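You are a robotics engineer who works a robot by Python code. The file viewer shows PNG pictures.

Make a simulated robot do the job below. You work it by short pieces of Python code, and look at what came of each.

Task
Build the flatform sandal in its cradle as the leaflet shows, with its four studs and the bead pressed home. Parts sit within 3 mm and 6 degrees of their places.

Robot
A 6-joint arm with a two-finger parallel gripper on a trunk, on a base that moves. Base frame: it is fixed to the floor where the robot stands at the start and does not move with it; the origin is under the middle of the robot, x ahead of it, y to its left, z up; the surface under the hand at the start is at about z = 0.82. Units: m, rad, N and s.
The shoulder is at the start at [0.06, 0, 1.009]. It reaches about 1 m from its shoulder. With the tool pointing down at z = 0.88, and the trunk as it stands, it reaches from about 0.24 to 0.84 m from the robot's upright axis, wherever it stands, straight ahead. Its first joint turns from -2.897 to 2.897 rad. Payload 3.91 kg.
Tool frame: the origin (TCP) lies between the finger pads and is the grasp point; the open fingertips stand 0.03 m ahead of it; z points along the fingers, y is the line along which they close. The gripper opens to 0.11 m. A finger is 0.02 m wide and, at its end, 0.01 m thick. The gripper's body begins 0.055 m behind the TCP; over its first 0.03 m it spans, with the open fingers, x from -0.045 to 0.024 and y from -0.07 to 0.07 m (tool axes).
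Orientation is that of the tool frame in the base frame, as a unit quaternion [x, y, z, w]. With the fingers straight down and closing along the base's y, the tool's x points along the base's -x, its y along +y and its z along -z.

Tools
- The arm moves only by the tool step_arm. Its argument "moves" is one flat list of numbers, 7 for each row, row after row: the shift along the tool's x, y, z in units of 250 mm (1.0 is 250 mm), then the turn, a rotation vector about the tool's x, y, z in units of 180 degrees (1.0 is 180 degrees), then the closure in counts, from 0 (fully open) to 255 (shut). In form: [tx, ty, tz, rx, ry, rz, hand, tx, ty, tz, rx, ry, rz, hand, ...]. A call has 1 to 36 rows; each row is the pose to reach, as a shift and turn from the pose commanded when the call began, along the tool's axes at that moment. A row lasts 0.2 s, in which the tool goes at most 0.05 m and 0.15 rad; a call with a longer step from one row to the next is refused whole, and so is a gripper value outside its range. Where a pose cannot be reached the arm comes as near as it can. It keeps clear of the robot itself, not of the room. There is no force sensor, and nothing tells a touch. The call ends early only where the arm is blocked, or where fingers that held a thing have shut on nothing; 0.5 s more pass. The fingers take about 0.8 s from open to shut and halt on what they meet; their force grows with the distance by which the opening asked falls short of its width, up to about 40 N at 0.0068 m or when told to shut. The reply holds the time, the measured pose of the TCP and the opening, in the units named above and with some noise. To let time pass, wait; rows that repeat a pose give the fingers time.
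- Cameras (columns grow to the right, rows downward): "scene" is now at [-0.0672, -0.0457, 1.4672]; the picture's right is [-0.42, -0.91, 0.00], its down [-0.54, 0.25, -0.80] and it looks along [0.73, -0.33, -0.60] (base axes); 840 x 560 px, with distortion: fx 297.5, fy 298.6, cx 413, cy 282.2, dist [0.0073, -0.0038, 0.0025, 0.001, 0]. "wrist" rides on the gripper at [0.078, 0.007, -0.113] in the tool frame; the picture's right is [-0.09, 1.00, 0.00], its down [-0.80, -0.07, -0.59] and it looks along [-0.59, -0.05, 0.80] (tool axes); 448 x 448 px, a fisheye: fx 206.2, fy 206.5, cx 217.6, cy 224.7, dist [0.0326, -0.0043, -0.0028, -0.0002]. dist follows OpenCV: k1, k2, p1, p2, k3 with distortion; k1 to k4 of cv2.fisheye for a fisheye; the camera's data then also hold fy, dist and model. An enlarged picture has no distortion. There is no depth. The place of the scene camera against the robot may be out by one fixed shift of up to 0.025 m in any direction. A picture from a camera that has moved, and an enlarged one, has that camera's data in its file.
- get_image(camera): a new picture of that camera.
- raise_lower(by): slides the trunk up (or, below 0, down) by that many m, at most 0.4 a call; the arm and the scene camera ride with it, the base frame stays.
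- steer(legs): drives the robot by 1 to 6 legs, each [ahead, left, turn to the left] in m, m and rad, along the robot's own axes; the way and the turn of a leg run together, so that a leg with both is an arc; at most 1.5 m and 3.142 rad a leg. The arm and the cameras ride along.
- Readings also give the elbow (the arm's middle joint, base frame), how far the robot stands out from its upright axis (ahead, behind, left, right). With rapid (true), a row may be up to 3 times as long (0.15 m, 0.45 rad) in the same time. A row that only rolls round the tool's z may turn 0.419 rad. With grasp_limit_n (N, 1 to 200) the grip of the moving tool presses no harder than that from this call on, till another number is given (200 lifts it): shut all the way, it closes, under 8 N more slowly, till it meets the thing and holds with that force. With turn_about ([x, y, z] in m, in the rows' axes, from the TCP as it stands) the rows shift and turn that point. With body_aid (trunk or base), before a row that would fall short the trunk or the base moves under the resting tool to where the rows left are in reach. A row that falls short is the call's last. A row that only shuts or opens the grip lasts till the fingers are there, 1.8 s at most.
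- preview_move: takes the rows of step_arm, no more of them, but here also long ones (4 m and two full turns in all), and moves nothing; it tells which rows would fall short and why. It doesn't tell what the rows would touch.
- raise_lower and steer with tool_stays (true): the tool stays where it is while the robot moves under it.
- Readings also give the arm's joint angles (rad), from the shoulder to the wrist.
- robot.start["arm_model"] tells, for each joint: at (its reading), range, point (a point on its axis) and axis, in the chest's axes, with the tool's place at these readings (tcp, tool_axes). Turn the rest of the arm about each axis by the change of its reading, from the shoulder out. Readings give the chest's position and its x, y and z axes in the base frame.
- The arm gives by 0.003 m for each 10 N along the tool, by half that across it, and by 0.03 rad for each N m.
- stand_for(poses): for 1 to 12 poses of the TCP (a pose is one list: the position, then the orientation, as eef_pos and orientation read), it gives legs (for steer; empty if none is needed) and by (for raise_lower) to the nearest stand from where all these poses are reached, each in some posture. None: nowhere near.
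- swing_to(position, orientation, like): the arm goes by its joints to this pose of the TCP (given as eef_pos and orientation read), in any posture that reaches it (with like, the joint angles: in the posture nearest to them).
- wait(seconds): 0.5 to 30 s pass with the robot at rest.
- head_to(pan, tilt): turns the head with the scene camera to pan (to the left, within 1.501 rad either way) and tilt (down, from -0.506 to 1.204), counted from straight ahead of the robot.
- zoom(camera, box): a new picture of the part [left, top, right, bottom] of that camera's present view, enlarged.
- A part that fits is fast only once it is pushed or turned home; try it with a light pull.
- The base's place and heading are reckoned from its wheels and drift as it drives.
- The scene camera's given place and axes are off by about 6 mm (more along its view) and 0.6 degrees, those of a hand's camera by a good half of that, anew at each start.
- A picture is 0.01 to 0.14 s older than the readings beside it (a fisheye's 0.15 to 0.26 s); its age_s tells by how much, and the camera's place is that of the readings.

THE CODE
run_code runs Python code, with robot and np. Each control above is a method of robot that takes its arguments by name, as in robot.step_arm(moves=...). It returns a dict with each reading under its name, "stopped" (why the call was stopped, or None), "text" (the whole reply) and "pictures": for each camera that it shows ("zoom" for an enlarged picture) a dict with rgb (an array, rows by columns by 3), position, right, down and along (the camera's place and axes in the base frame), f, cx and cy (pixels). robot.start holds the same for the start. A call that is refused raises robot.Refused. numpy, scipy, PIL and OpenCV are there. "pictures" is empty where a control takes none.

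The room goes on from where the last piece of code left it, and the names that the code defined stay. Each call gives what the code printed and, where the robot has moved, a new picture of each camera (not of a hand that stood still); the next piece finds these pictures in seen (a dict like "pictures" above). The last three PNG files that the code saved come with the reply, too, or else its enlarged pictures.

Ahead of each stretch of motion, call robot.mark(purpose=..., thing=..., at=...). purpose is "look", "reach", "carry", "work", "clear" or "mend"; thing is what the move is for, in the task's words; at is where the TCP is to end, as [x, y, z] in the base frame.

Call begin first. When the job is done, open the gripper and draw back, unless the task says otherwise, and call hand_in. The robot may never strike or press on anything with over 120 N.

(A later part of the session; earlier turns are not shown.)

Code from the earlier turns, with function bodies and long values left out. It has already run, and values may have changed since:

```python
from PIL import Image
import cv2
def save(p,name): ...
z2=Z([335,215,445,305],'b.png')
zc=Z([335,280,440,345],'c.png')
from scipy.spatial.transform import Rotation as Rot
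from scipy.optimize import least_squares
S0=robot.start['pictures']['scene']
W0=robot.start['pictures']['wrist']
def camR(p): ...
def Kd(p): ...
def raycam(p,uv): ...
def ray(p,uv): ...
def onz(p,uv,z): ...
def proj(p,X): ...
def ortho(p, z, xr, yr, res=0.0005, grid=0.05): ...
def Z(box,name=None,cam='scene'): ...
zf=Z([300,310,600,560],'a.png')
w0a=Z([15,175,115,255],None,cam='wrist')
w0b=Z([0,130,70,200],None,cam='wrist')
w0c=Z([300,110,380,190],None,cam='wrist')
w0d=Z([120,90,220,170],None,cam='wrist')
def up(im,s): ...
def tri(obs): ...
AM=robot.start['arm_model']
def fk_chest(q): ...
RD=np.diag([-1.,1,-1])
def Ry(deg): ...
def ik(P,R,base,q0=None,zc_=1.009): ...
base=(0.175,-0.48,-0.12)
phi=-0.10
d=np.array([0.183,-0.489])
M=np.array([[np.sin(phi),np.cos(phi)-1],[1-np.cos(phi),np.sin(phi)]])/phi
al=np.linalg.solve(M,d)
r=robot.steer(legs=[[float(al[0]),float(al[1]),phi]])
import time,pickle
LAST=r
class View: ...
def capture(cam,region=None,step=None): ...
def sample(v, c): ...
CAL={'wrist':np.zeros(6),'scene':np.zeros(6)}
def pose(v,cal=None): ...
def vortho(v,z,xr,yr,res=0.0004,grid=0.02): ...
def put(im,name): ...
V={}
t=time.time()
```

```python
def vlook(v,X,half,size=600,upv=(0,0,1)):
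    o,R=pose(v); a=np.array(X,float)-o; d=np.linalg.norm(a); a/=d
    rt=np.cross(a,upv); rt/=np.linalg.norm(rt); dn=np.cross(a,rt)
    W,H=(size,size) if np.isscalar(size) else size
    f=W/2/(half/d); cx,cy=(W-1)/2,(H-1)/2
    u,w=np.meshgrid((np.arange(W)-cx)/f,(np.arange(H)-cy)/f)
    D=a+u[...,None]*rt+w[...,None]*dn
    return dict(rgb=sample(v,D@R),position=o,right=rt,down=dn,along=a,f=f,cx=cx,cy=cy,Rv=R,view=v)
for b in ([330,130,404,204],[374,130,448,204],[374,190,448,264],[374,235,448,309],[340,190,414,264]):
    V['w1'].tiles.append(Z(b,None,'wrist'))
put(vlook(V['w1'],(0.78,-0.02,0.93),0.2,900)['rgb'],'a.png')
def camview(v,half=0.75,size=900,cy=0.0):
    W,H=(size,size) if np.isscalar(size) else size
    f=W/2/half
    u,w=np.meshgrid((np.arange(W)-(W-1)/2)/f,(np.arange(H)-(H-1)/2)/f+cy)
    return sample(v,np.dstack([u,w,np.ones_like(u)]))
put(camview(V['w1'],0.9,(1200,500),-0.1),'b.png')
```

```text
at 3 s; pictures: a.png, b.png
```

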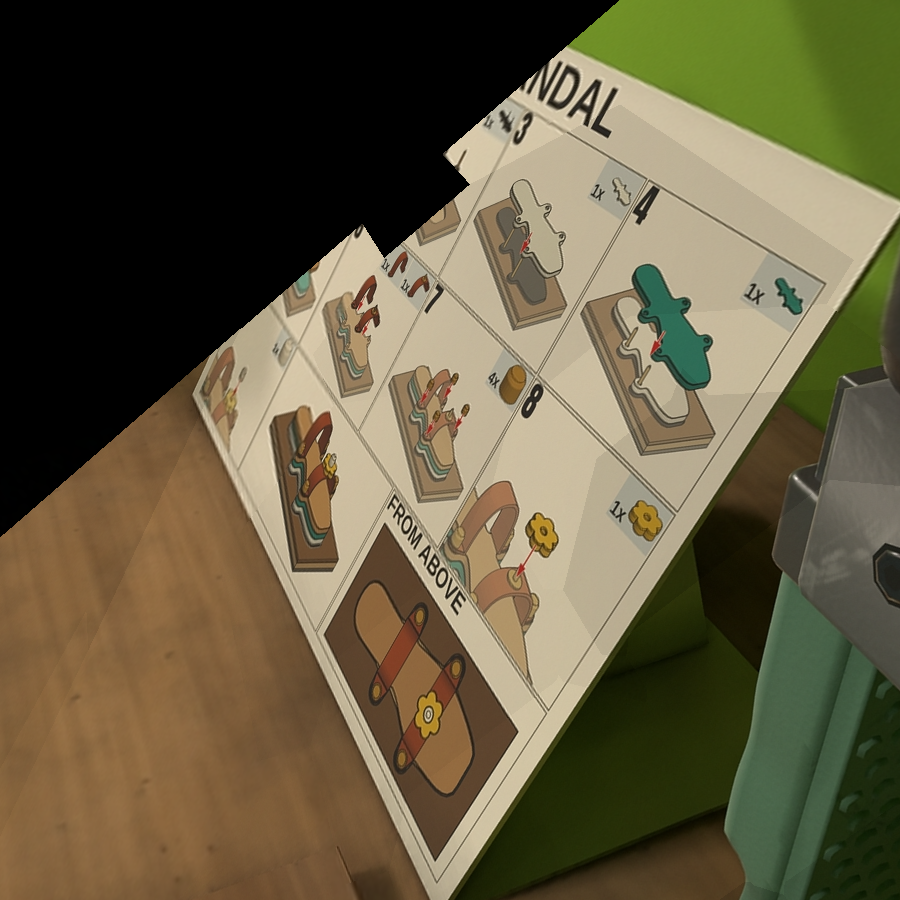

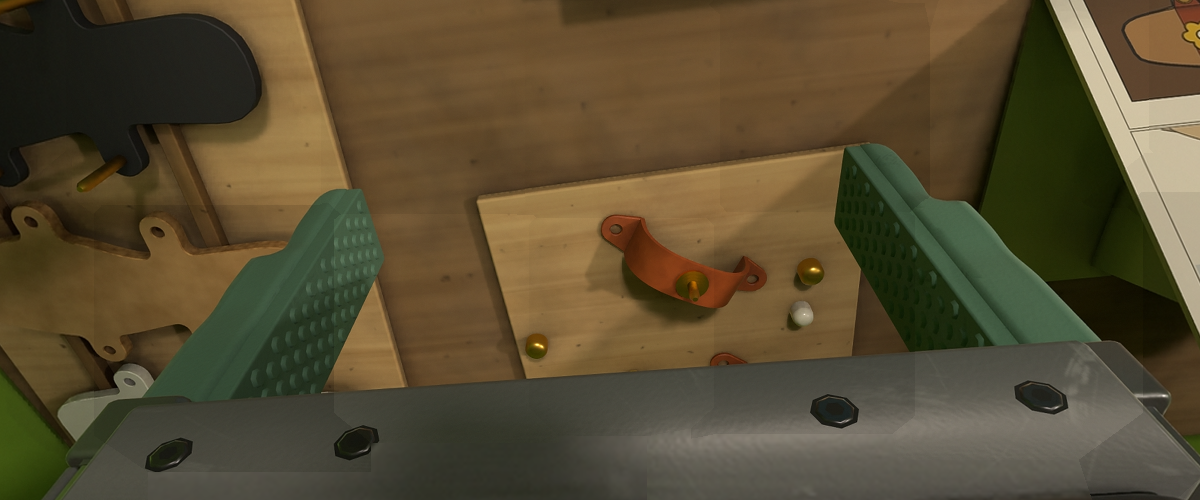

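```python
MT=np.array([0.078,0.007,-0.113]); MR=RD.T@camR(W0)
def toolpose(p):
    R=camR(p)@MR.T; return np.array(p['position'])-R@MT,R
def now():
    return toolpose(robot.get_image(camera='wrist')['pictures']['wrist'])
def ypr(R):
    M=R@RD.T; yaw=np.degrees(np.arctan2(M[1,0]-M[0,1],M[0,0]+M[1,1])); return np.array([yaw,np.degrees(R[0,2]),np.degrees(R[1,2])])
CMD={'P':now()[0],'R':now()[1],'g':0.11}
print(CMD['P'],ypr(CMD['R']))
def cnt(g): return float(np.clip(255*(1-g/0.11),0,255))
def plan(wps,vmax=0.046,wmax=0.14,rnd=0.03,ramp=1.5):
    # wps: (P,R,gap); corners are rounded
    W=[(CMD['P'],CMD['R'],CMD['g'])]
    for w in wps:
        W.append((np.array(w[0],float),W[-1][1] if w[1] is None else w[1],W[-1][2] if w[2] is None else w[2]))
    Q=[Rot.from_matrix(w[1]).as_quat() for w in W]
    for i in range(1,len(Q)):
        if Q[i]@Q[i-1]<0: Q[i]=-Q[i]
    X=[np.r_[w[0],q,w[2]] for w,q in zip(W,Q)]
    pts=[X[0]]; t=np.linspace(0,1,60)[1:,None]
    for i in range(1,len(X)):
        if i<len(X)-1:
            l0=np.linalg.norm(X[i][:3]-X[i-1][:3]); l1=np.linalg.norm(X[i+1][:3]-X[i][:3])
            a=X[i]+(X[i-1]-X[i])*min(0.45,rnd/max(l0,1e-6)); b=X[i]+(X[i+1]-X[i])*min(0.45,rnd/max(l1,1e-6))
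            pts+=list(pts[-1]+(a-pts[-1])*t); pts+=list((1-t)**2*a+2*t*(1-t)*X[i]+t**2*b)
        else: pts+=list(pts[-1]+(X[i]-pts[-1])*t)
    pts=np.array(pts); rr=Rot.from_quat(pts[:,3:7])
    ds=np.maximum(np.linalg.norm(np.diff(pts[:,:3],axis=0),axis=1)/vmax,(rr[:-1].inv()*rr[1:]).magnitude()/wmax)+1e-9
    s=np.r_[0,np.cumsum(ds)]; n=1
    while True:
        k=np.arange(n)+0.5; v=np.minimum(1,np.minimum(k,n-k)/(ramp+1e-9))
        if v.sum()>=s[-1]: break
        n+=1
    ss=np.cumsum(v)/v.sum()*s[-1]
    out=np.array([np.interp(ss,s,pts[:,j]) for j in range(8)]).T
    return [(o[:3],Rot.from_quat(o[3:7]).as_matrix(),o[7]) for o in out]
def rows(path):
    m=[]
    for P,R,g in path: m+=[*(CMD['R'].T@(P-CMD['P'])/0.25),*(Rot.from_matrix(CMD['R'].T@R).as_rotvec()/np.pi),cnt(g)]
    return [float(x) for x in m]
LOG=[]
def run(path,**kw):
    global LAST
    assert len(path)<=36,len(path)
    r=robot.step_arm(moves=rows(path),**kw); LAST=r
    CMD.update(P=np.array(path[-1][0]),R=path[-1][1],g=path[-1][2])
    P,R=now(); LOG.append((dict(CMD),P,R,{k:v for k,v in r.items() if k!='pictures'}))
    print('rows',len(path),'t',r['clock'],'stopped',r['stopped'],'gap',r['finger_gap'],'\n cmd',CMD['P'],ypr(CMD['R']),'\n act',P,ypr(R),'err mm',(P-CMD['P'])*1e3,'\n eef',r['eef_pos'],'q',r['joint angles'])
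    if r['stopped']: print(r['text'])
    return r
def go(*wps,kw={},**k): return run(plan(wps,**k),**kw)
def prev(*wps,**k):
    p=plan(wps,**k); print(len(p),robot.preview_move(moves=rows(p))['text'])
def mark(p,t,at): robot.mark(purpose=p,thing=t,at=[float(a) for a in at])
w=[((0.654,-0.620,0.99),Ry(84),0.075),((0.654,-0.620,0.925),None,None)]
prev(*w)
mark('reach','black outsole',(0.654,-0.62,0.87))
go(*w)
V['w2']=capture('wrist')
```

```text
[ 0.6725 -0.3802  1.0861] [-5.6507 -0.0595 -0.1689]
14 every row is in reach
rows 14 t 7.0 stopped None gap 0.0764 
 cmd [ 0.654 -0.62   0.925] [84.  0.  0.] 
 act [ 0.6558 -0.6177  0.925 ] [83.8713 -0.1197  0.145 ] err mm [ 1.7515  2.2927 -0.0369] 
 eef [0.654, -0.6158, 0.9239] q [0.021, 0.55, 0.0, 1.73, 0.003, 0.864, -1.587]
at 7 s; pictures: scene, wrist, 098_zoom.png, 099_zoom.png, 100_zoom.png
```

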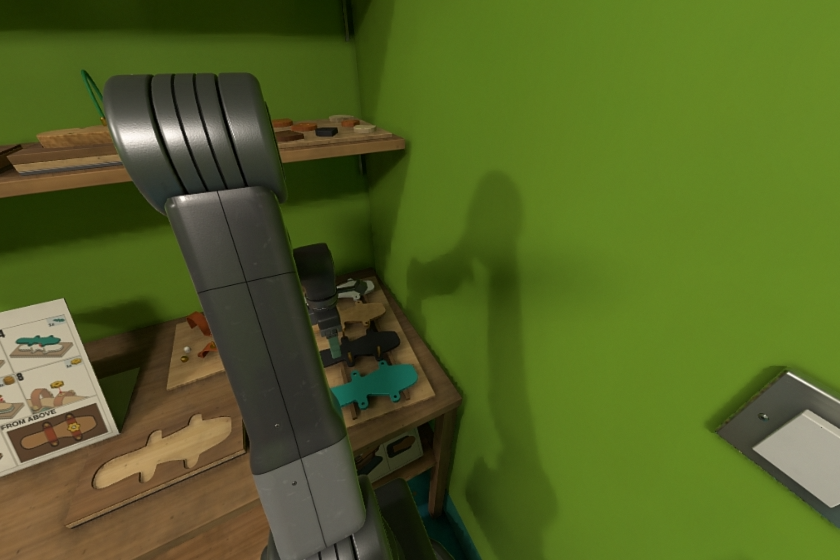

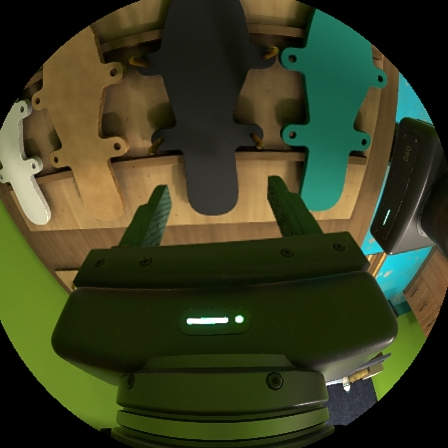

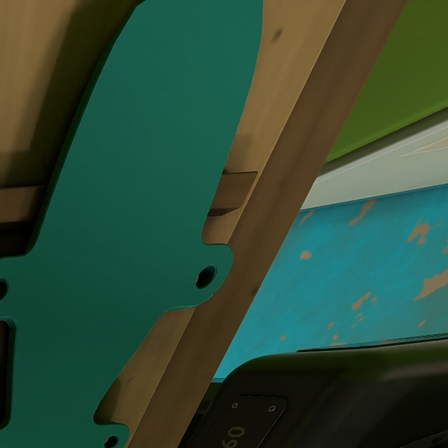

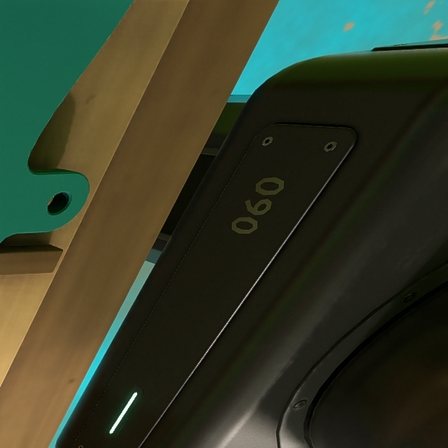

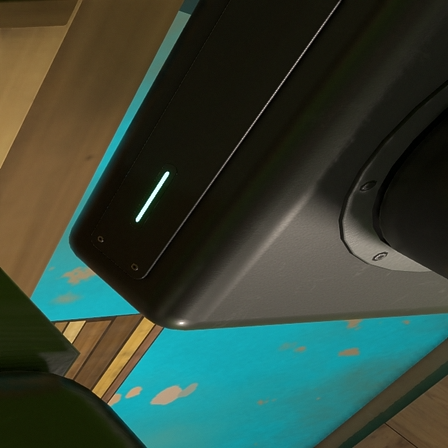

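```python
for n,p in [('seen',seen['wrist']),('base',V['w2'].base),('tile',V['w2'].tiles[-1])]+[('last',p) for k,p in LAST['pictures'].items() if k=='wrist']:
    P,R=toolpose(p); print(n,P,ypr(R),p['age_s'])
print(now()[0]); print(LAST['text'])
print(seen['scene']['position'],seen['scene']['along'],V['s1'].base['position'],V['s1'].base['along'])
def fk_base(r):
    p,R,_=fk_chest(r['joint angles']); C=np.array(r['chest axes']).T; return C@p+r['chest position'],ypr(C@R)
print(fk_base(LAST),fk_base(r))
put(vortho(V['w2'],0.845,(0.45,0.78),(-0.86,-0.5)),'a.png')
put(vortho(V['w2'],0.845,(0.70,1.03),(-0.86,-0.5)),'b.png')
V['s2']=capture('scene',(280,235,420,400))
put(vlook(V['s2'],(0.654,-0.64,0.99),0.2,800)['rgb'],'c.png')
```

```text
seen [ 0.6558 -0.6177  0.925 ] [83.8713 -0.1197  0.145 ] 0.194
base [ 0.6558 -0.6177  0.925 ] [83.8713 -0.1197  0.145 ] 0.194
tile [ 0.6558 -0.6177  0.925 ] [83.8713 -0.1197  0.145 ] 0.194
[ 0.6558 -0.6177  0.925 ]
clock: 7.0
eef_pos: [0.654, -0.6158, 0.9239]
orientation: [-0.669, 0.744, 0.002, 0.001]
finger_gap: 0.0764
joint angles: [0.021, 0.55, 0.0, 1.73, 0.003, 0.864, -1.587]
elbow: [0.4225, -0.5238, 1.4016]
joints allow a turn about the tool's z of: [4.538, -1.396]
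trunk travel left (down, up): [-0.424, 0.116]
robot x, y, heading: [0.1816, -0.4934, -0.098]
stands out: [0.538, 0.28, 0.28, 0.28]
chest position: [0.1815, -0.4967, 1.0088]
chest axes: [[0.9952, -0.0979, -0.0009], [0.0979, 0.9952, 0.0001], [0.0009, -0.0002, 1.0]]
head pan, tilt: [-0.428, 0.639]
[ 0.1105 -0.5362  1.4672] [ 0.6939 -0.4033 -0.5966] [ 0.11   -0.5348  1.4672] [ 0.694  -0.4038 -0.596 ]
(array([ 0.652 , -0.6174,  0.924 ]), array([83.9937, -0.1325,  0.1838])) (array([ 0.6719, -0.379 ,  1.0847]), array([-5.6223, -0.117 , -0.0721]))
at 7 s; pictures: a.png, b.png, c.png
```

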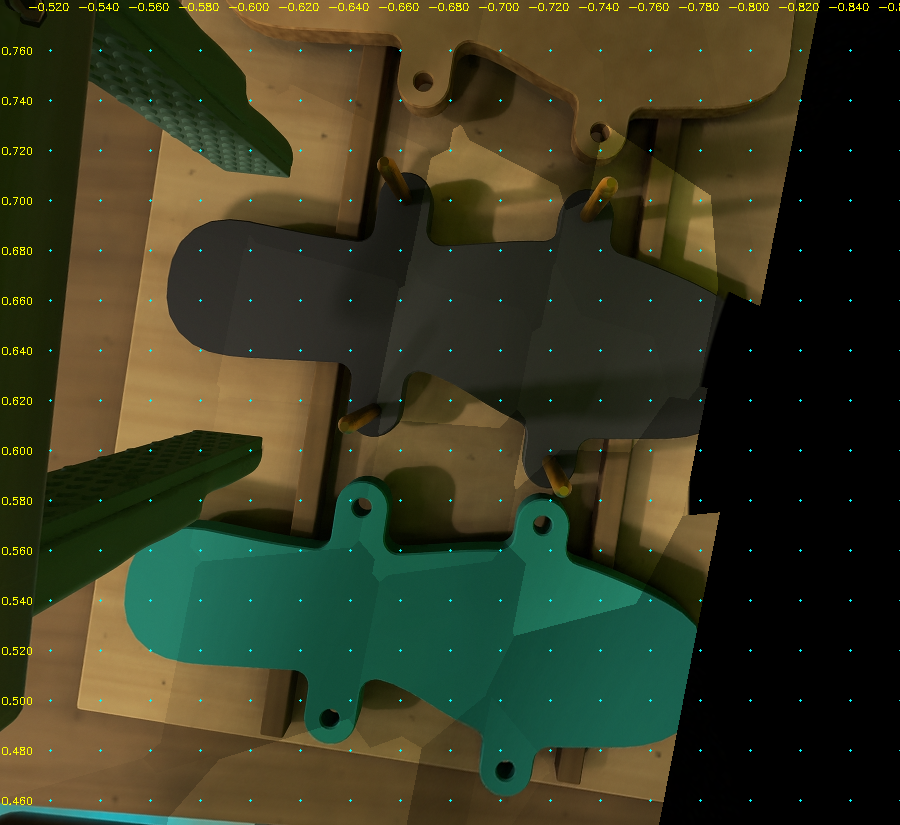

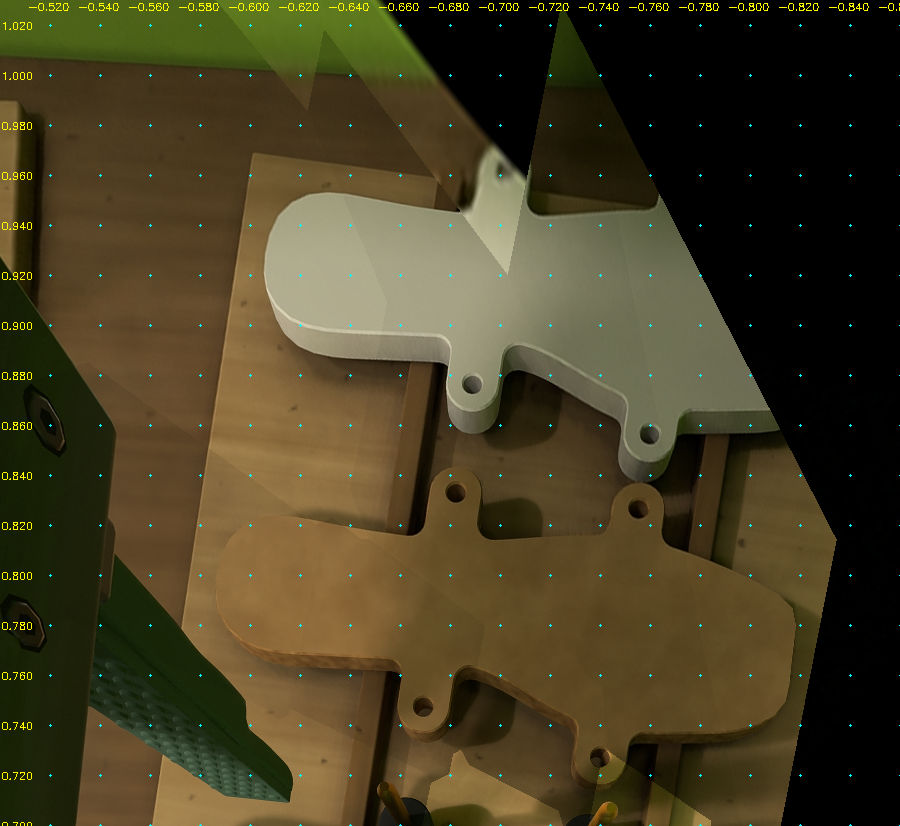

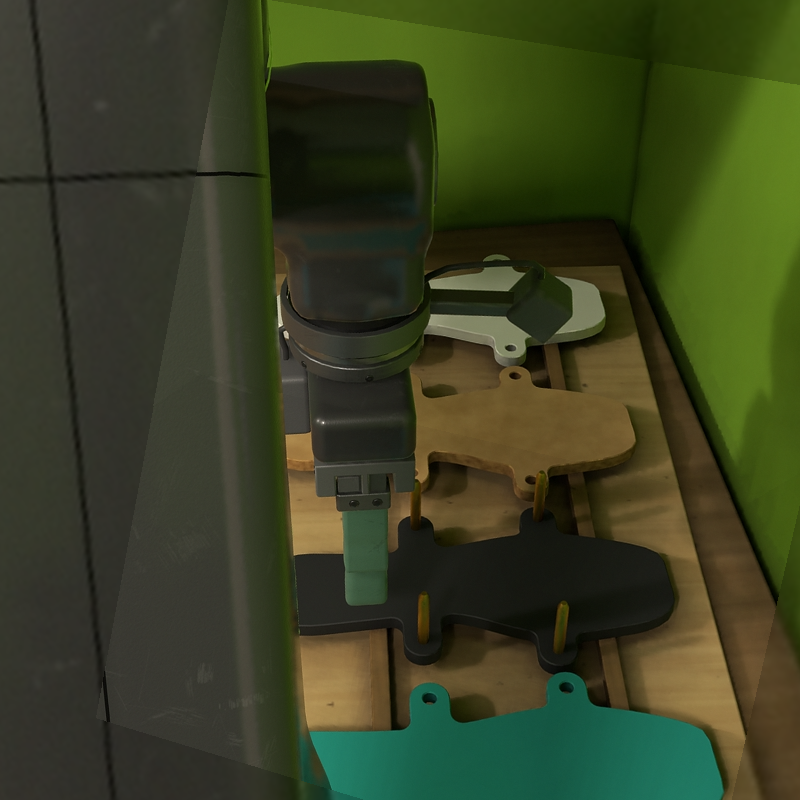

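```python
def normtiles(v):
    b=dict(v.base); b.update(position=np.zeros(3),right=[1,0,0],down=[0,1,0],along=[0,0,1])
    bb=cv2.GaussianBlur(b['rgb'],(0,0),0.7)
    for t in v.tiles:
        if 'raw' in t: continue
        t['raw']=t['rgb']; hh,ww=t['rgb'].shape[:2]
        u,w=np.meshgrid(np.arange(10,ww-10,12),np.arange(10,hh-10,12))
        c=np.c_[(u.ravel()-t['cx'])/t['f'],(w.ravel()-t['cy'])/t['f'],np.ones(u.size)]
        uv=np.round(proj(b,c)).astype(int); ok=(uv[:,0]>=0)&(uv[:,0]<bb.shape[1])&(uv[:,1]>=0)&(uv[:,1]<bb.shape[0])
        A=bb[uv[ok,1],uv[ok,0]].astype(float); B=cv2.GaussianBlur(t['raw'],(0,0),4)[w.ravel()[ok],u.ravel()[ok]].astype(float)
        m=A.sum(1)>30
        g=np.median((A[m]+1)/(B[m]+1),0) if m.sum()>20 else 1
        t['rgb']=np.clip(t['raw']*g,0,255).astype(np.uint8)
_cap=capture
def capture(cam,region=None,step=None):
    v=_cap(cam,region,step); normtiles(v); v.cmd=dict(CMD); v.read={k:x for k,x in LAST.items() if k!='pictures'}; return v
for v in V.values(): normtiles(v)
V['w1'].cmd=dict(P=toolpose(V['w1'].base)[0],R=toolpose(V['w1'].base)[1],g=0.11); V['w1'].read=r
V['w2'].cmd=dict(CMD); V['w2'].read=LAST
MOUNT=[MT.copy(),MR.copy()]
def toolplane(v,y,xr=(-0.02,0.02),zr=(-0.04,0.04),res=0.0001):
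    X,Zz=np.meshgrid(np.arange(xr[0],xr[1],res),np.arange(zr[0],zr[1],res))
    im=sample(v,(np.dstack([X,np.full(X.shape,y),Zz])-MOUNT[0])@MOUNT[1])
    im=(255*(im/255.)**0.6).astype(np.uint8)
    for x in (-0.01,0,0.01):
        for z in np.arange(-0.03,0.031,0.01): cv2.drawMarker(im,(int(round((x-xr[0])/res)),int(round((z-zr[0])/res))),(255,0,0),0,7,1)
    return im
put(np.hstack([toolplane(V['w1'],-0.055),toolplane(V['w1'],0.055),toolplane(V['w2'],-0.038),toolplane(V['w2'],0.038)]),'a.png')
def tlook(v,Xt,half,size=500,gam=1.0):
    o,R=MOUNT; a=np.array(Xt,float)-o; d=np.linalg.norm(a); a/=d
    rt=np.cross(a,(0,0,-1)); rt/=np.linalg.norm(rt); dn=np.cross(a,rt)
    W,H=(size,size) if np.isscalar(size) else size
    f=W/2/(half/d); cx,cy=(W-1)/2,(H-1)/2
    u,w=np.meshgrid((np.arange(W)-cx)/f,(np.arange(H)-cy)/f)
    im=sample(v,(a+u[...,None]*rt+w[...,None]*dn)@R)
    return dict(rgb=(255*(im/255.)**gam).astype(np.uint8),position=o.copy(),right=rt,down=dn,along=a,f=f,cx=cx,cy=cy,Rv=R.copy(),view=v)
FL=[tlook(V['w1'],(0,-0.055,0.01),0.028,700,0.7),tlook(V['w1'],(0,0.055,0.01),0.028,700,0.7)]
put(np.hstack([p['rgb'] for p in FL]),'b.png')
```

```text
at 7 s; pictures: a.png, b.png
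```

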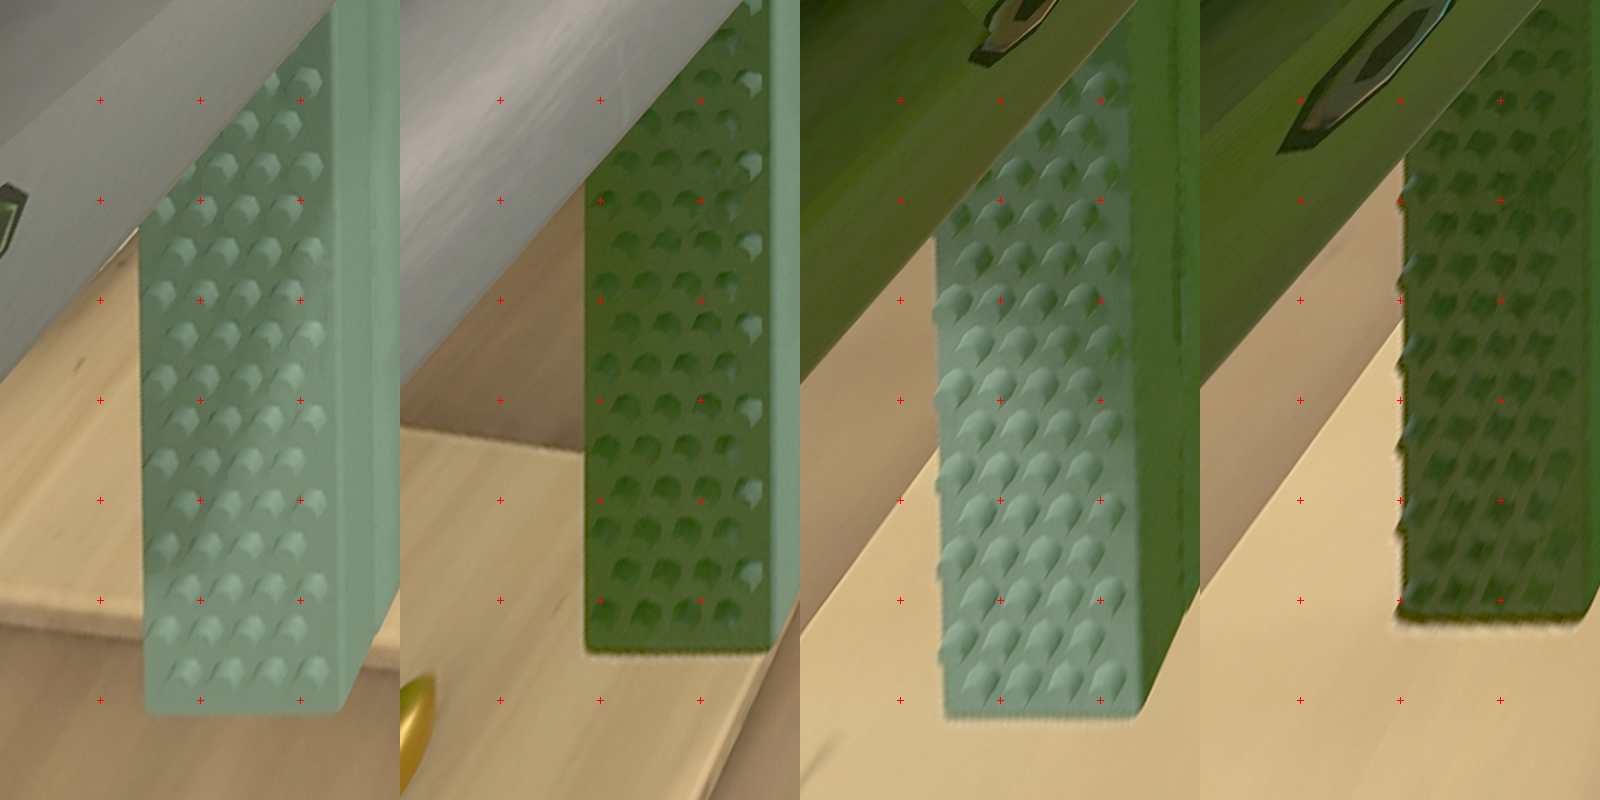

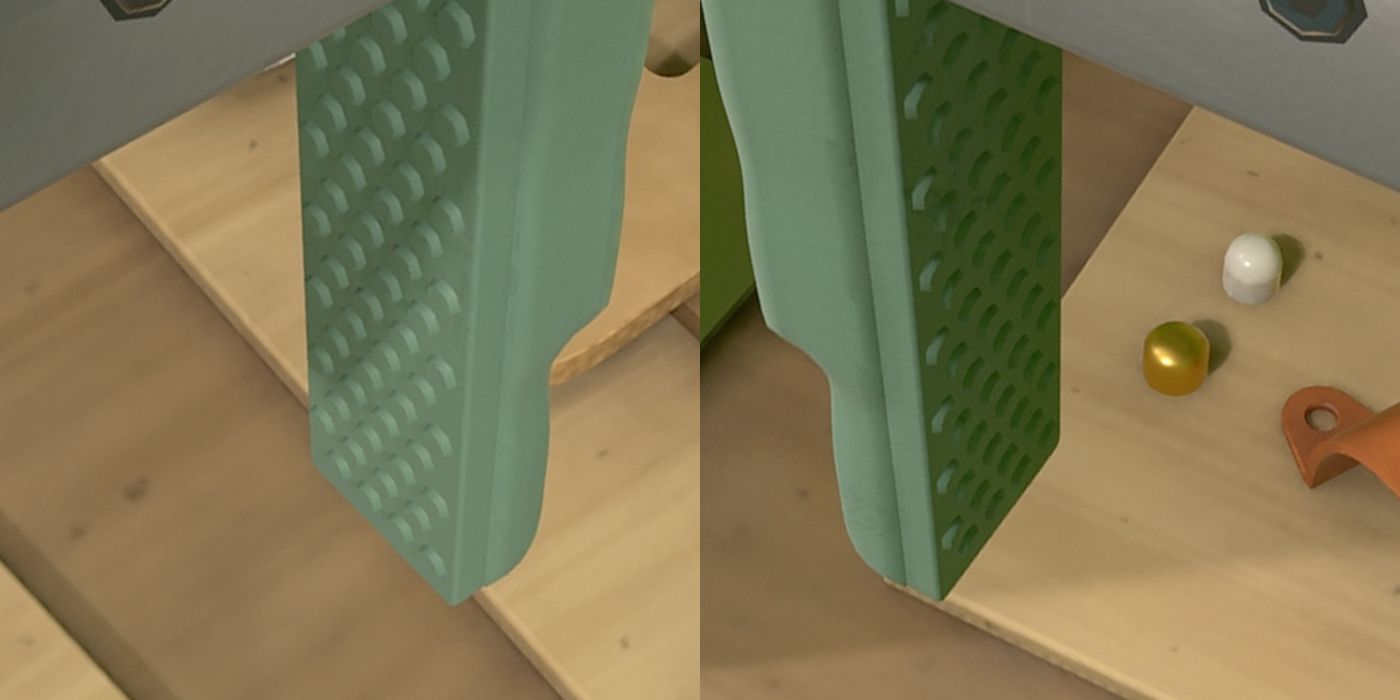

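```python
FOBS=[]
def fo(name,y,side,kind,u,w):
    X=np.array([-0.02+u*1e-4,y,-0.04+w*1e-4]); c=(X-MT)@MR; FOBS.append((name,side,kind,c/np.linalg.norm(c)))
for k,u,w in [('far',139,240),('far',144.5,700),('near',331,50),('near',339,690),('tip',170,714.5),('tip',320,713)]: fo('w1',-0.055,-1,k,u,w)
for k,u,w in [('far',184.5,200),('far',185,640),('near',370,50),('near',370,630),('tip',205,653.5),('tip',350,652)]: fo('w1',0.055,1,k,u,w)
for k,u,w in [('far',136,245),('far',144,700),('near',328,100),('near',341,700),('tip',170,718),('tip',320,717)]: fo('w2',-0.038,-1,k,u,w)
for k,u,w in [('far',206,170),('far',204,570),('tip',225,620),('tip',365,621)]: fo('w2',0.038,1,k,u,w)
SC=np.zeros(6)
def pose(v):
    if hasattr(v,'o'): return v.o,v.R
    if v.cam=='wrist':
        P,R=toolpose(v.base); return P+R@MOUNT[0],R@MOUNT[1]
    return np.array(v.base['position'])+SC[:3],camR(v.base)@Rot.from_rotvec(SC[3:]).as_matrix()
def sample1(v,c):
    # from the one best tile; None if no tile holds it
    n=c[...,:2]/np.maximum(c[...,2:],1e-6); cs=np.array([n[0,0],n[0,-1],n[-1,0],n[-1,-1]]); best=None;bs=0
    for t in v.tiles:
        uv=cs*t['f']+[t['cx'],t['cy']]; hh,ww=t['rgb'].shape[:2]
        s=min(uv[:,0].min(),ww-uv[:,0].max(),uv[:,1].min(),hh-5-uv[:,1].max())
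        if s>bs: bs,best=s,t
    if best is None:
        m=cs.mean(0); ts=[t for t in v.tiles if -200<m[0]*t['f']+t['cx']<t['rgb'].shape[1]+200 and -200<m[1]*t['f']+t['cy']<t['rgb'].shape[0]+200]
        if not any(0<m[0]*t['f']+t['cx']<t['rgb'].shape[1] and 0<m[1]*t['f']+t['cy']<t['rgb'].shape[0] for t in ts): return None
        return sample(View(v.cam,ts,v.base),c)
    t=best
    return cv2.remap(t['raw'],(n[...,0]*t['f']+t['cx']).astype(np.float32),(n[...,1]*t['f']+t['cy']).astype(np.float32),cv2.INTER_CUBIC)
def patch(v,X,half,res):
    n=int(round(half/res)); a=-np.arange(-n,n+1)*res; A,B=np.meshgrid(a,a,indexing='ij'); o,R=pose(v)
    c=(np.dstack([X[0]+A,X[1]+B,np.full(A.shape,X[2])])-o)@R
    if c[n,n,2]<0.02: return None
    return sample1(v,c)
def bp(im,s1=1.5,s2=8):
    g=np.log(im.astype(np.float32).mean(2)+8); return cv2.GaussianBlur(g,(0,0),s1)-cv2.GaussianBlur(g,(0,0),s2)
LM={}; OBS={}   # name->X ; (lm,view)->(ray in camera, sigma m)
def addobs(l,vn,X,sig=0.00015):
    o,R=pose(V[vn]); c=(np.array(X)-o)@R; OBS[(l,vn)]=(c/np.linalg.norm(c),sig)
    if l not in LM: LM[l]=np.array(X,float)
def obspt(l,vn,z=None):
    o,R=pose(V[vn]); d=R@OBS[(l,vn)][0]; z=LM[l][2] if z is None else z; return o+d*(z-o[2])/d[2]
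REF={}
def knots(vn,z,xr,yr,pre,n=30,thr=0.035,inside=None):
    from scipy.ndimage import minimum_filter
    res=0.00025; im=vortho(V[vn],z,xr,yr,res,0); g=np.log(im.astype(np.float32).mean(2)+8); b=bp(im,2.5,7); gs=cv2.GaussianBlur(g,(0,0),1.5)
    I,J=np.nonzero((b==minimum_filter(b,21))&(b<-thr)); out=[]; th=np.linspace(0,2*np.pi,32,endpoint=False)
    for i,j in zip(I,J):
        if min(i,j,b.shape[0]-i,b.shape[1]-j)<24: continue
        ring=np.r_[gs[np.round(i+13*np.sin(th)).astype(int),np.round(j+13*np.cos(th)).astype(int)],gs[np.round(i+21*np.sin(th)).astype(int),np.round(j+21*np.cos(th)).astype(int)]]
        col=im[i-12:i+13,j-12:j+13].reshape(-1,3).mean(0)
        if ring.min()-gs[i,j]>0.03 and np.ptp(ring)<0.25 and col[0]>col[1]*1.1>col[2]*1.3 and col[0]>40: out.append((ring.min()-gs[i,j],i,j))
    out.sort(reverse=True); c=0
    for s,i,j in out:
        X=np.array([xr[1]-i*res,yr[1]-j*res,z])
        if inside is not None and not inside(X): continue
        if any(np.linalg.norm((LM[l]-X)[:2])<0.006 for l in REF if l in LM): continue
        l='%s%d'%(pre,len(REF)); addobs(l,vn,X); REF[l]=vn; c+=1
        if c>=n: break
    return c
def match(l,vn,search=0.008,half=0.0045,res=0.0002,thr=0.8,off=(0,0,0)):
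    rv=REF[l]; A=patch(V[rv],obspt(l,rv),half,res); X=LM[l]+off; B=patch(V[vn],X,half+search,res)
    if A is None or B is None: return None
    s=cv2.matchTemplate(bp(B,2,10),bp(A,2,10),cv2.TM_CCOEFF_NORMED); i,j=np.unravel_index(s.argmax(),s.shape)
    if s[i,j]<thr or min(i,j)<1 or max(i,j)>=s.shape[0]-1: return None
    f=lambda a,b,c:0.5*(a-c)/(a-2*b+c)
    di=i+f(s[i-1,j],s[i,j],s[i+1,j])-(s.shape[0]-1)/2; dj=j+f(s[i,j-1],s[i,j],s[i,j+1])-(s.shape[1]-1)/2
    return X-np.array([di,dj,0])*res,s[i,j]
def matchall(vn,search=0.005,tol=0.002,verbose=False,ls=None,thr=0.8):
    M={}
    for l in (ls or REF):
        if l not in LM or (l,vn) in OBS or (l,REF[l]) not in OBS: continue
        m=match(l,vn,search,thr=thr)
        if m: M[l]=m
    if not M: print(vn,'no matches'); return
    D=np.array([M[l][0]-LM[l] for l in M]); cntn=[(np.linalg.norm(D-d,axis=1)<tol).sum() for d in D]; d0=D[np.argmax(cntn)]; d0=np.median(D[np.linalg.norm(D-d0,axis=1)<tol],0); k=0
    for l,d in zip(M,D):
        ok=np.linalg.norm(d-d0)<tol
        if verbose: print(l,LM[l],d*1e3,round(float(M[l][1]),2),ok)
        if ok: addobs(l,vn,M[l][0]); k+=1
    print(vn,'matched',k,'of',len(M),'shift mm',d0*1e3)
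def circle(v,X,r0,search=0.004,res=0.00008,rtol=0.12,arc=None,band=0.0005):
    # fit a circle's rim in the plane z=X[2]
    from scipy.ndimage import map_coordinates
    im=patch(v,X,r0*1.25+search+0.001,res)
    if im is None: return None
    g=np.log(im.astype(np.float32)+10); g=cv2.GaussianBlur(g,(0,0),1.5); n=(g.shape[0]-1)/2
    gx=cv2.Sobel(g,cv2.CV_32F,1,0); gy=cv2.Sobel(g,cv2.CV_32F,0,1)
    th=np.linspace(0,2*np.pi,48,endpoint=False) if arc is None else np.radians(np.linspace(arc[0],arc[1],48)); di,dj=-np.cos(th),-np.sin(th)
    G=[np.sqrt(np.linalg.norm(gy*a+gx*b,axis=2)) for a,b in zip(di,dj)]; m=int(search/res); best=(-1,); N=int(n)
    for rr in r0/res*np.linspace(1-rtol,1+rtol,7):
        acc=sum(Gk[N-m+int(round(rr*a)):N+m+1+int(round(rr*a)),N-m+int(round(rr*b)):N+m+1+int(round(rr*b))] for Gk,a,b in zip(G,di,dj))
        i,j=np.unravel_index(acc.argmax(),acc.shape)
        if acc[i,j]>best[0]: best=(acc[i,j],N-m+i,N-m+j,rr)
    c=np.array(best[1:],float)
    for it in range(2):
        t=np.arange(-band/res,band/res,0.25); P=[]
        for Gk,a,b in zip(G,di,dj):
            s=map_coordinates(Gk,[c[0]+(c[2]+t)*a,c[1]+(c[2]+t)*b],order=1); k=t[s.argmax()]; P.append([c[0]+(c[2]+k)*a,c[1]+(c[2]+k)*b])
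        P=np.array(P); s=least_squares(lambda c:np.hypot(*(P-c[:2]).T)-c[2],c,loss='cauchy',f_scale=0.8); c=s.x
    vis=np.clip(im*(170/max(np.percentile(im,95),1)),0,255).astype(np.uint8)
    for a in np.linspace(0,2*np.pi,24,endpoint=False): cv2.circle(vis,(int(round(c[1]+c[2]*np.cos(a))),int(round(c[0]+c[2]*np.sin(a)))),1,(255,0,255),-1)
    return np.array([X[0]-(c[0]-n)*res,X[1]-(c[1]-n)*res,X[2]]),c[2]*res,np.median(np.abs(s.fun))*res,vis
def sheet(ims,cols=6,size=220):
    ims=[cv2.resize(i,(size,size),interpolation=cv2.INTER_AREA if i.shape[0]>size else cv2.INTER_CUBIC) for i in ims]
    while len(ims)%cols: ims.append(np.zeros_like(ims[0]))
    return np.vstack([np.hstack(ims[i:i+cols]) for i in range(0,len(ims),cols)])
H0={'teal0':(0.578,-0.6445),'teal1':(0.493,-0.6315),'teal2':(0.571,-0.7165),'teal3':(0.472,-0.702),'cork0':(0.833,-0.682),'cork1':(0.7475,-0.669),'cork2':(0.8265,-0.755),'cork3':(0.727,-0.7395),'white0':(0.962,-0.701),'white1':(0.8765,-0.6885),'white2':(0.956,-0.775),'white3':(0.8565,-0.7595)}
ims=[]
for vn,off,ls in [('w2',(0,0),[k for k in H0 if k not in('white0','white2')]),('w1',(-0.006,0.002),['teal0','teal1','teal2','teal3','cork1','cork3','cork2']),('s1',(0.003,0.003),list(H0))]:
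    for l in ls:
        c=circle(V[vn],np.r_[np.array(H0[l])+off,0.845],0.0037)
        if c: addobs(l,vn,c[0]); print(vn,l,c[0],round(c[1]*2e3,2),round(c[2]*1e3,3)); cv2.putText(c[3],vn+l,(3,14),0,0.5,(255,255,0)); ims.append(c[3])
put(sheet(ims),'a.png')
print(knots('w2',0.827,(0.48,0.98),(-0.80,-0.52),'B',60,0.02))
matchall('w1',0.01,0.003,True); matchall('s1',0.008,0.003,True)
```

```text
w2 teal0 [ 0.5774 -0.6448  0.845 ] 7.28 0.018
w2 teal1 [ 0.493 -0.632  0.845] 7.01 0.058
w2 teal2 [ 0.5702 -0.7171  0.845 ] 7.24 0.041
w2 teal3 [ 0.4721 -0.7022  0.845 ] 6.99 0.073
w2 cork0 [ 0.8329 -0.6823  0.845 ] 7.2 0.036
w2 cork1 [ 0.7473 -0.6691  0.845 ] 7.75 0.061
w2 cork2 [ 0.8264 -0.7553  0.845 ] 7.13 0.056
w2 cork3 [ 0.727  -0.7398  0.845 ] 7.65 0.066
w2 white1 [ 0.8762 -0.6889  0.845 ] 7.2 0.038
w2 white3 [ 0.8561 -0.7597  0.845 ] 7.33 0.144
w1 teal0 [ 0.5718 -0.6424  0.845 ] 7.2 0.058
w1 teal1 [ 0.4868 -0.6298  0.845 ] 7.09 0.14
w1 teal2 [ 0.5648 -0.7153  0.845 ] 7.37 0.055
w1 teal3 [ 0.4661 -0.701   0.845 ] 6.96 0.131
w1 cork1 [ 0.7415 -0.6661  0.845 ] 7.13 0.037
w1 cork3 [ 0.7211 -0.7371  0.845 ] 6.97 0.07
w1 cork2 [ 0.8193 -0.7514  0.845 ] 7.1 0.071
s1 teal0 [ 0.5793 -0.6416  0.845 ] 7.33 0.046
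s1 teal1 [ 0.4941 -0.629   0.845 ] 7.34 0.04
s1 teal2 [ 0.5727 -0.7145  0.845 ] 7.31 0.074
s1 teal3 [ 0.4738 -0.6999  0.845 ] 7.37 0.048
s1 cork0 [ 0.8351 -0.6787  0.845 ] 7.12 0.108
s1 cork1 [ 0.7502 -0.6661  0.845 ] 7.13 0.064
s1 cork2 [ 0.8285 -0.7516  0.845 ] 6.9 0.093
s1 cork3 [ 0.73   -0.7366  0.845 ] 6.64 0.13
s1 white0 [ 0.9629 -0.6976  0.845 ] 7.07 0.133
s1 white1 [ 0.878 -0.685  0.845] 7.13 0.133
s1 white2 [ 0.9563 -0.7705  0.845 ] 6.73 0.092
s1 white3 [ 0.8578 -0.7559  0.845 ] 6.96 0.061
11
B0 [ 0.7338 -0.6233  0.827 ] [-5.9964  2.7696  0.    ] 0.98 True
B1 [ 0.4945 -0.5533  0.827 ] [-6.5952  2.7612  0.    ] 0.98 True
B2 [ 0.888  -0.6102  0.827 ] [-8.124   3.6143  0.    ] 0.97 True
B5 [ 0.7177 -0.5653  0.827 ] [-5.9289  3.1718  0.    ] 0.98 True
B6 [ 0.755 -0.6    0.827] [-6.1967  2.9372  0.    ] 0.97 True
B7 [ 0.5927 -0.6883  0.827 ] [-5.5696  1.6771  0.    ] 0.93 True
B9 [ 0.515  -0.5278  0.827 ] [-6.3304  3.2192  0.    ] 0.92 True
B10 [ 0.8552 -0.5783  0.827 ] [-7.4606  3.2669  0.    ] 0.84 True
w1 matched 8 of 8 shift mm [-6.2635  3.0545  0.    ]
B0 [ 0.7338 -0.6233  0.827 ] [2.9906 3.4157 0.    ] 0.98 True
B1 [ 0.4945 -0.5533  0.827 ] [0.7866 4.0014 0.    ] 0.99 True
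B2 [ 0.888  -0.6102  0.827 ] [2.4073 4.052  0.    ] 0.98 True
B4 [ 0.934  -0.5883  0.827 ] [2.1843 4.2652 0.    ] 0.96 True
B5 [ 0.7177 -0.5653  0.827 ] [2.5778 4.14   0.    ] 0.98 True
B6 [ 0.755 -0.6    0.827] [2.9305 3.6881 0.    ] 0.95 True
B7 [ 0.5927 -0.6883  0.827 ] [2.7941 2.8522 0.    ] 0.92 True
B9 [ 0.515  -0.5278  0.827 ] [0.8079 4.5639 0.    ] 0.92 True
B10 [ 0.8552 -0.5783  0.827 ] [2.7554 4.0239 0.    ] 0.86 True
s1 matched 9 of 9 shift mm [2.5778 4.0239 0.    ]
at 7 s; pictures: a.png
```

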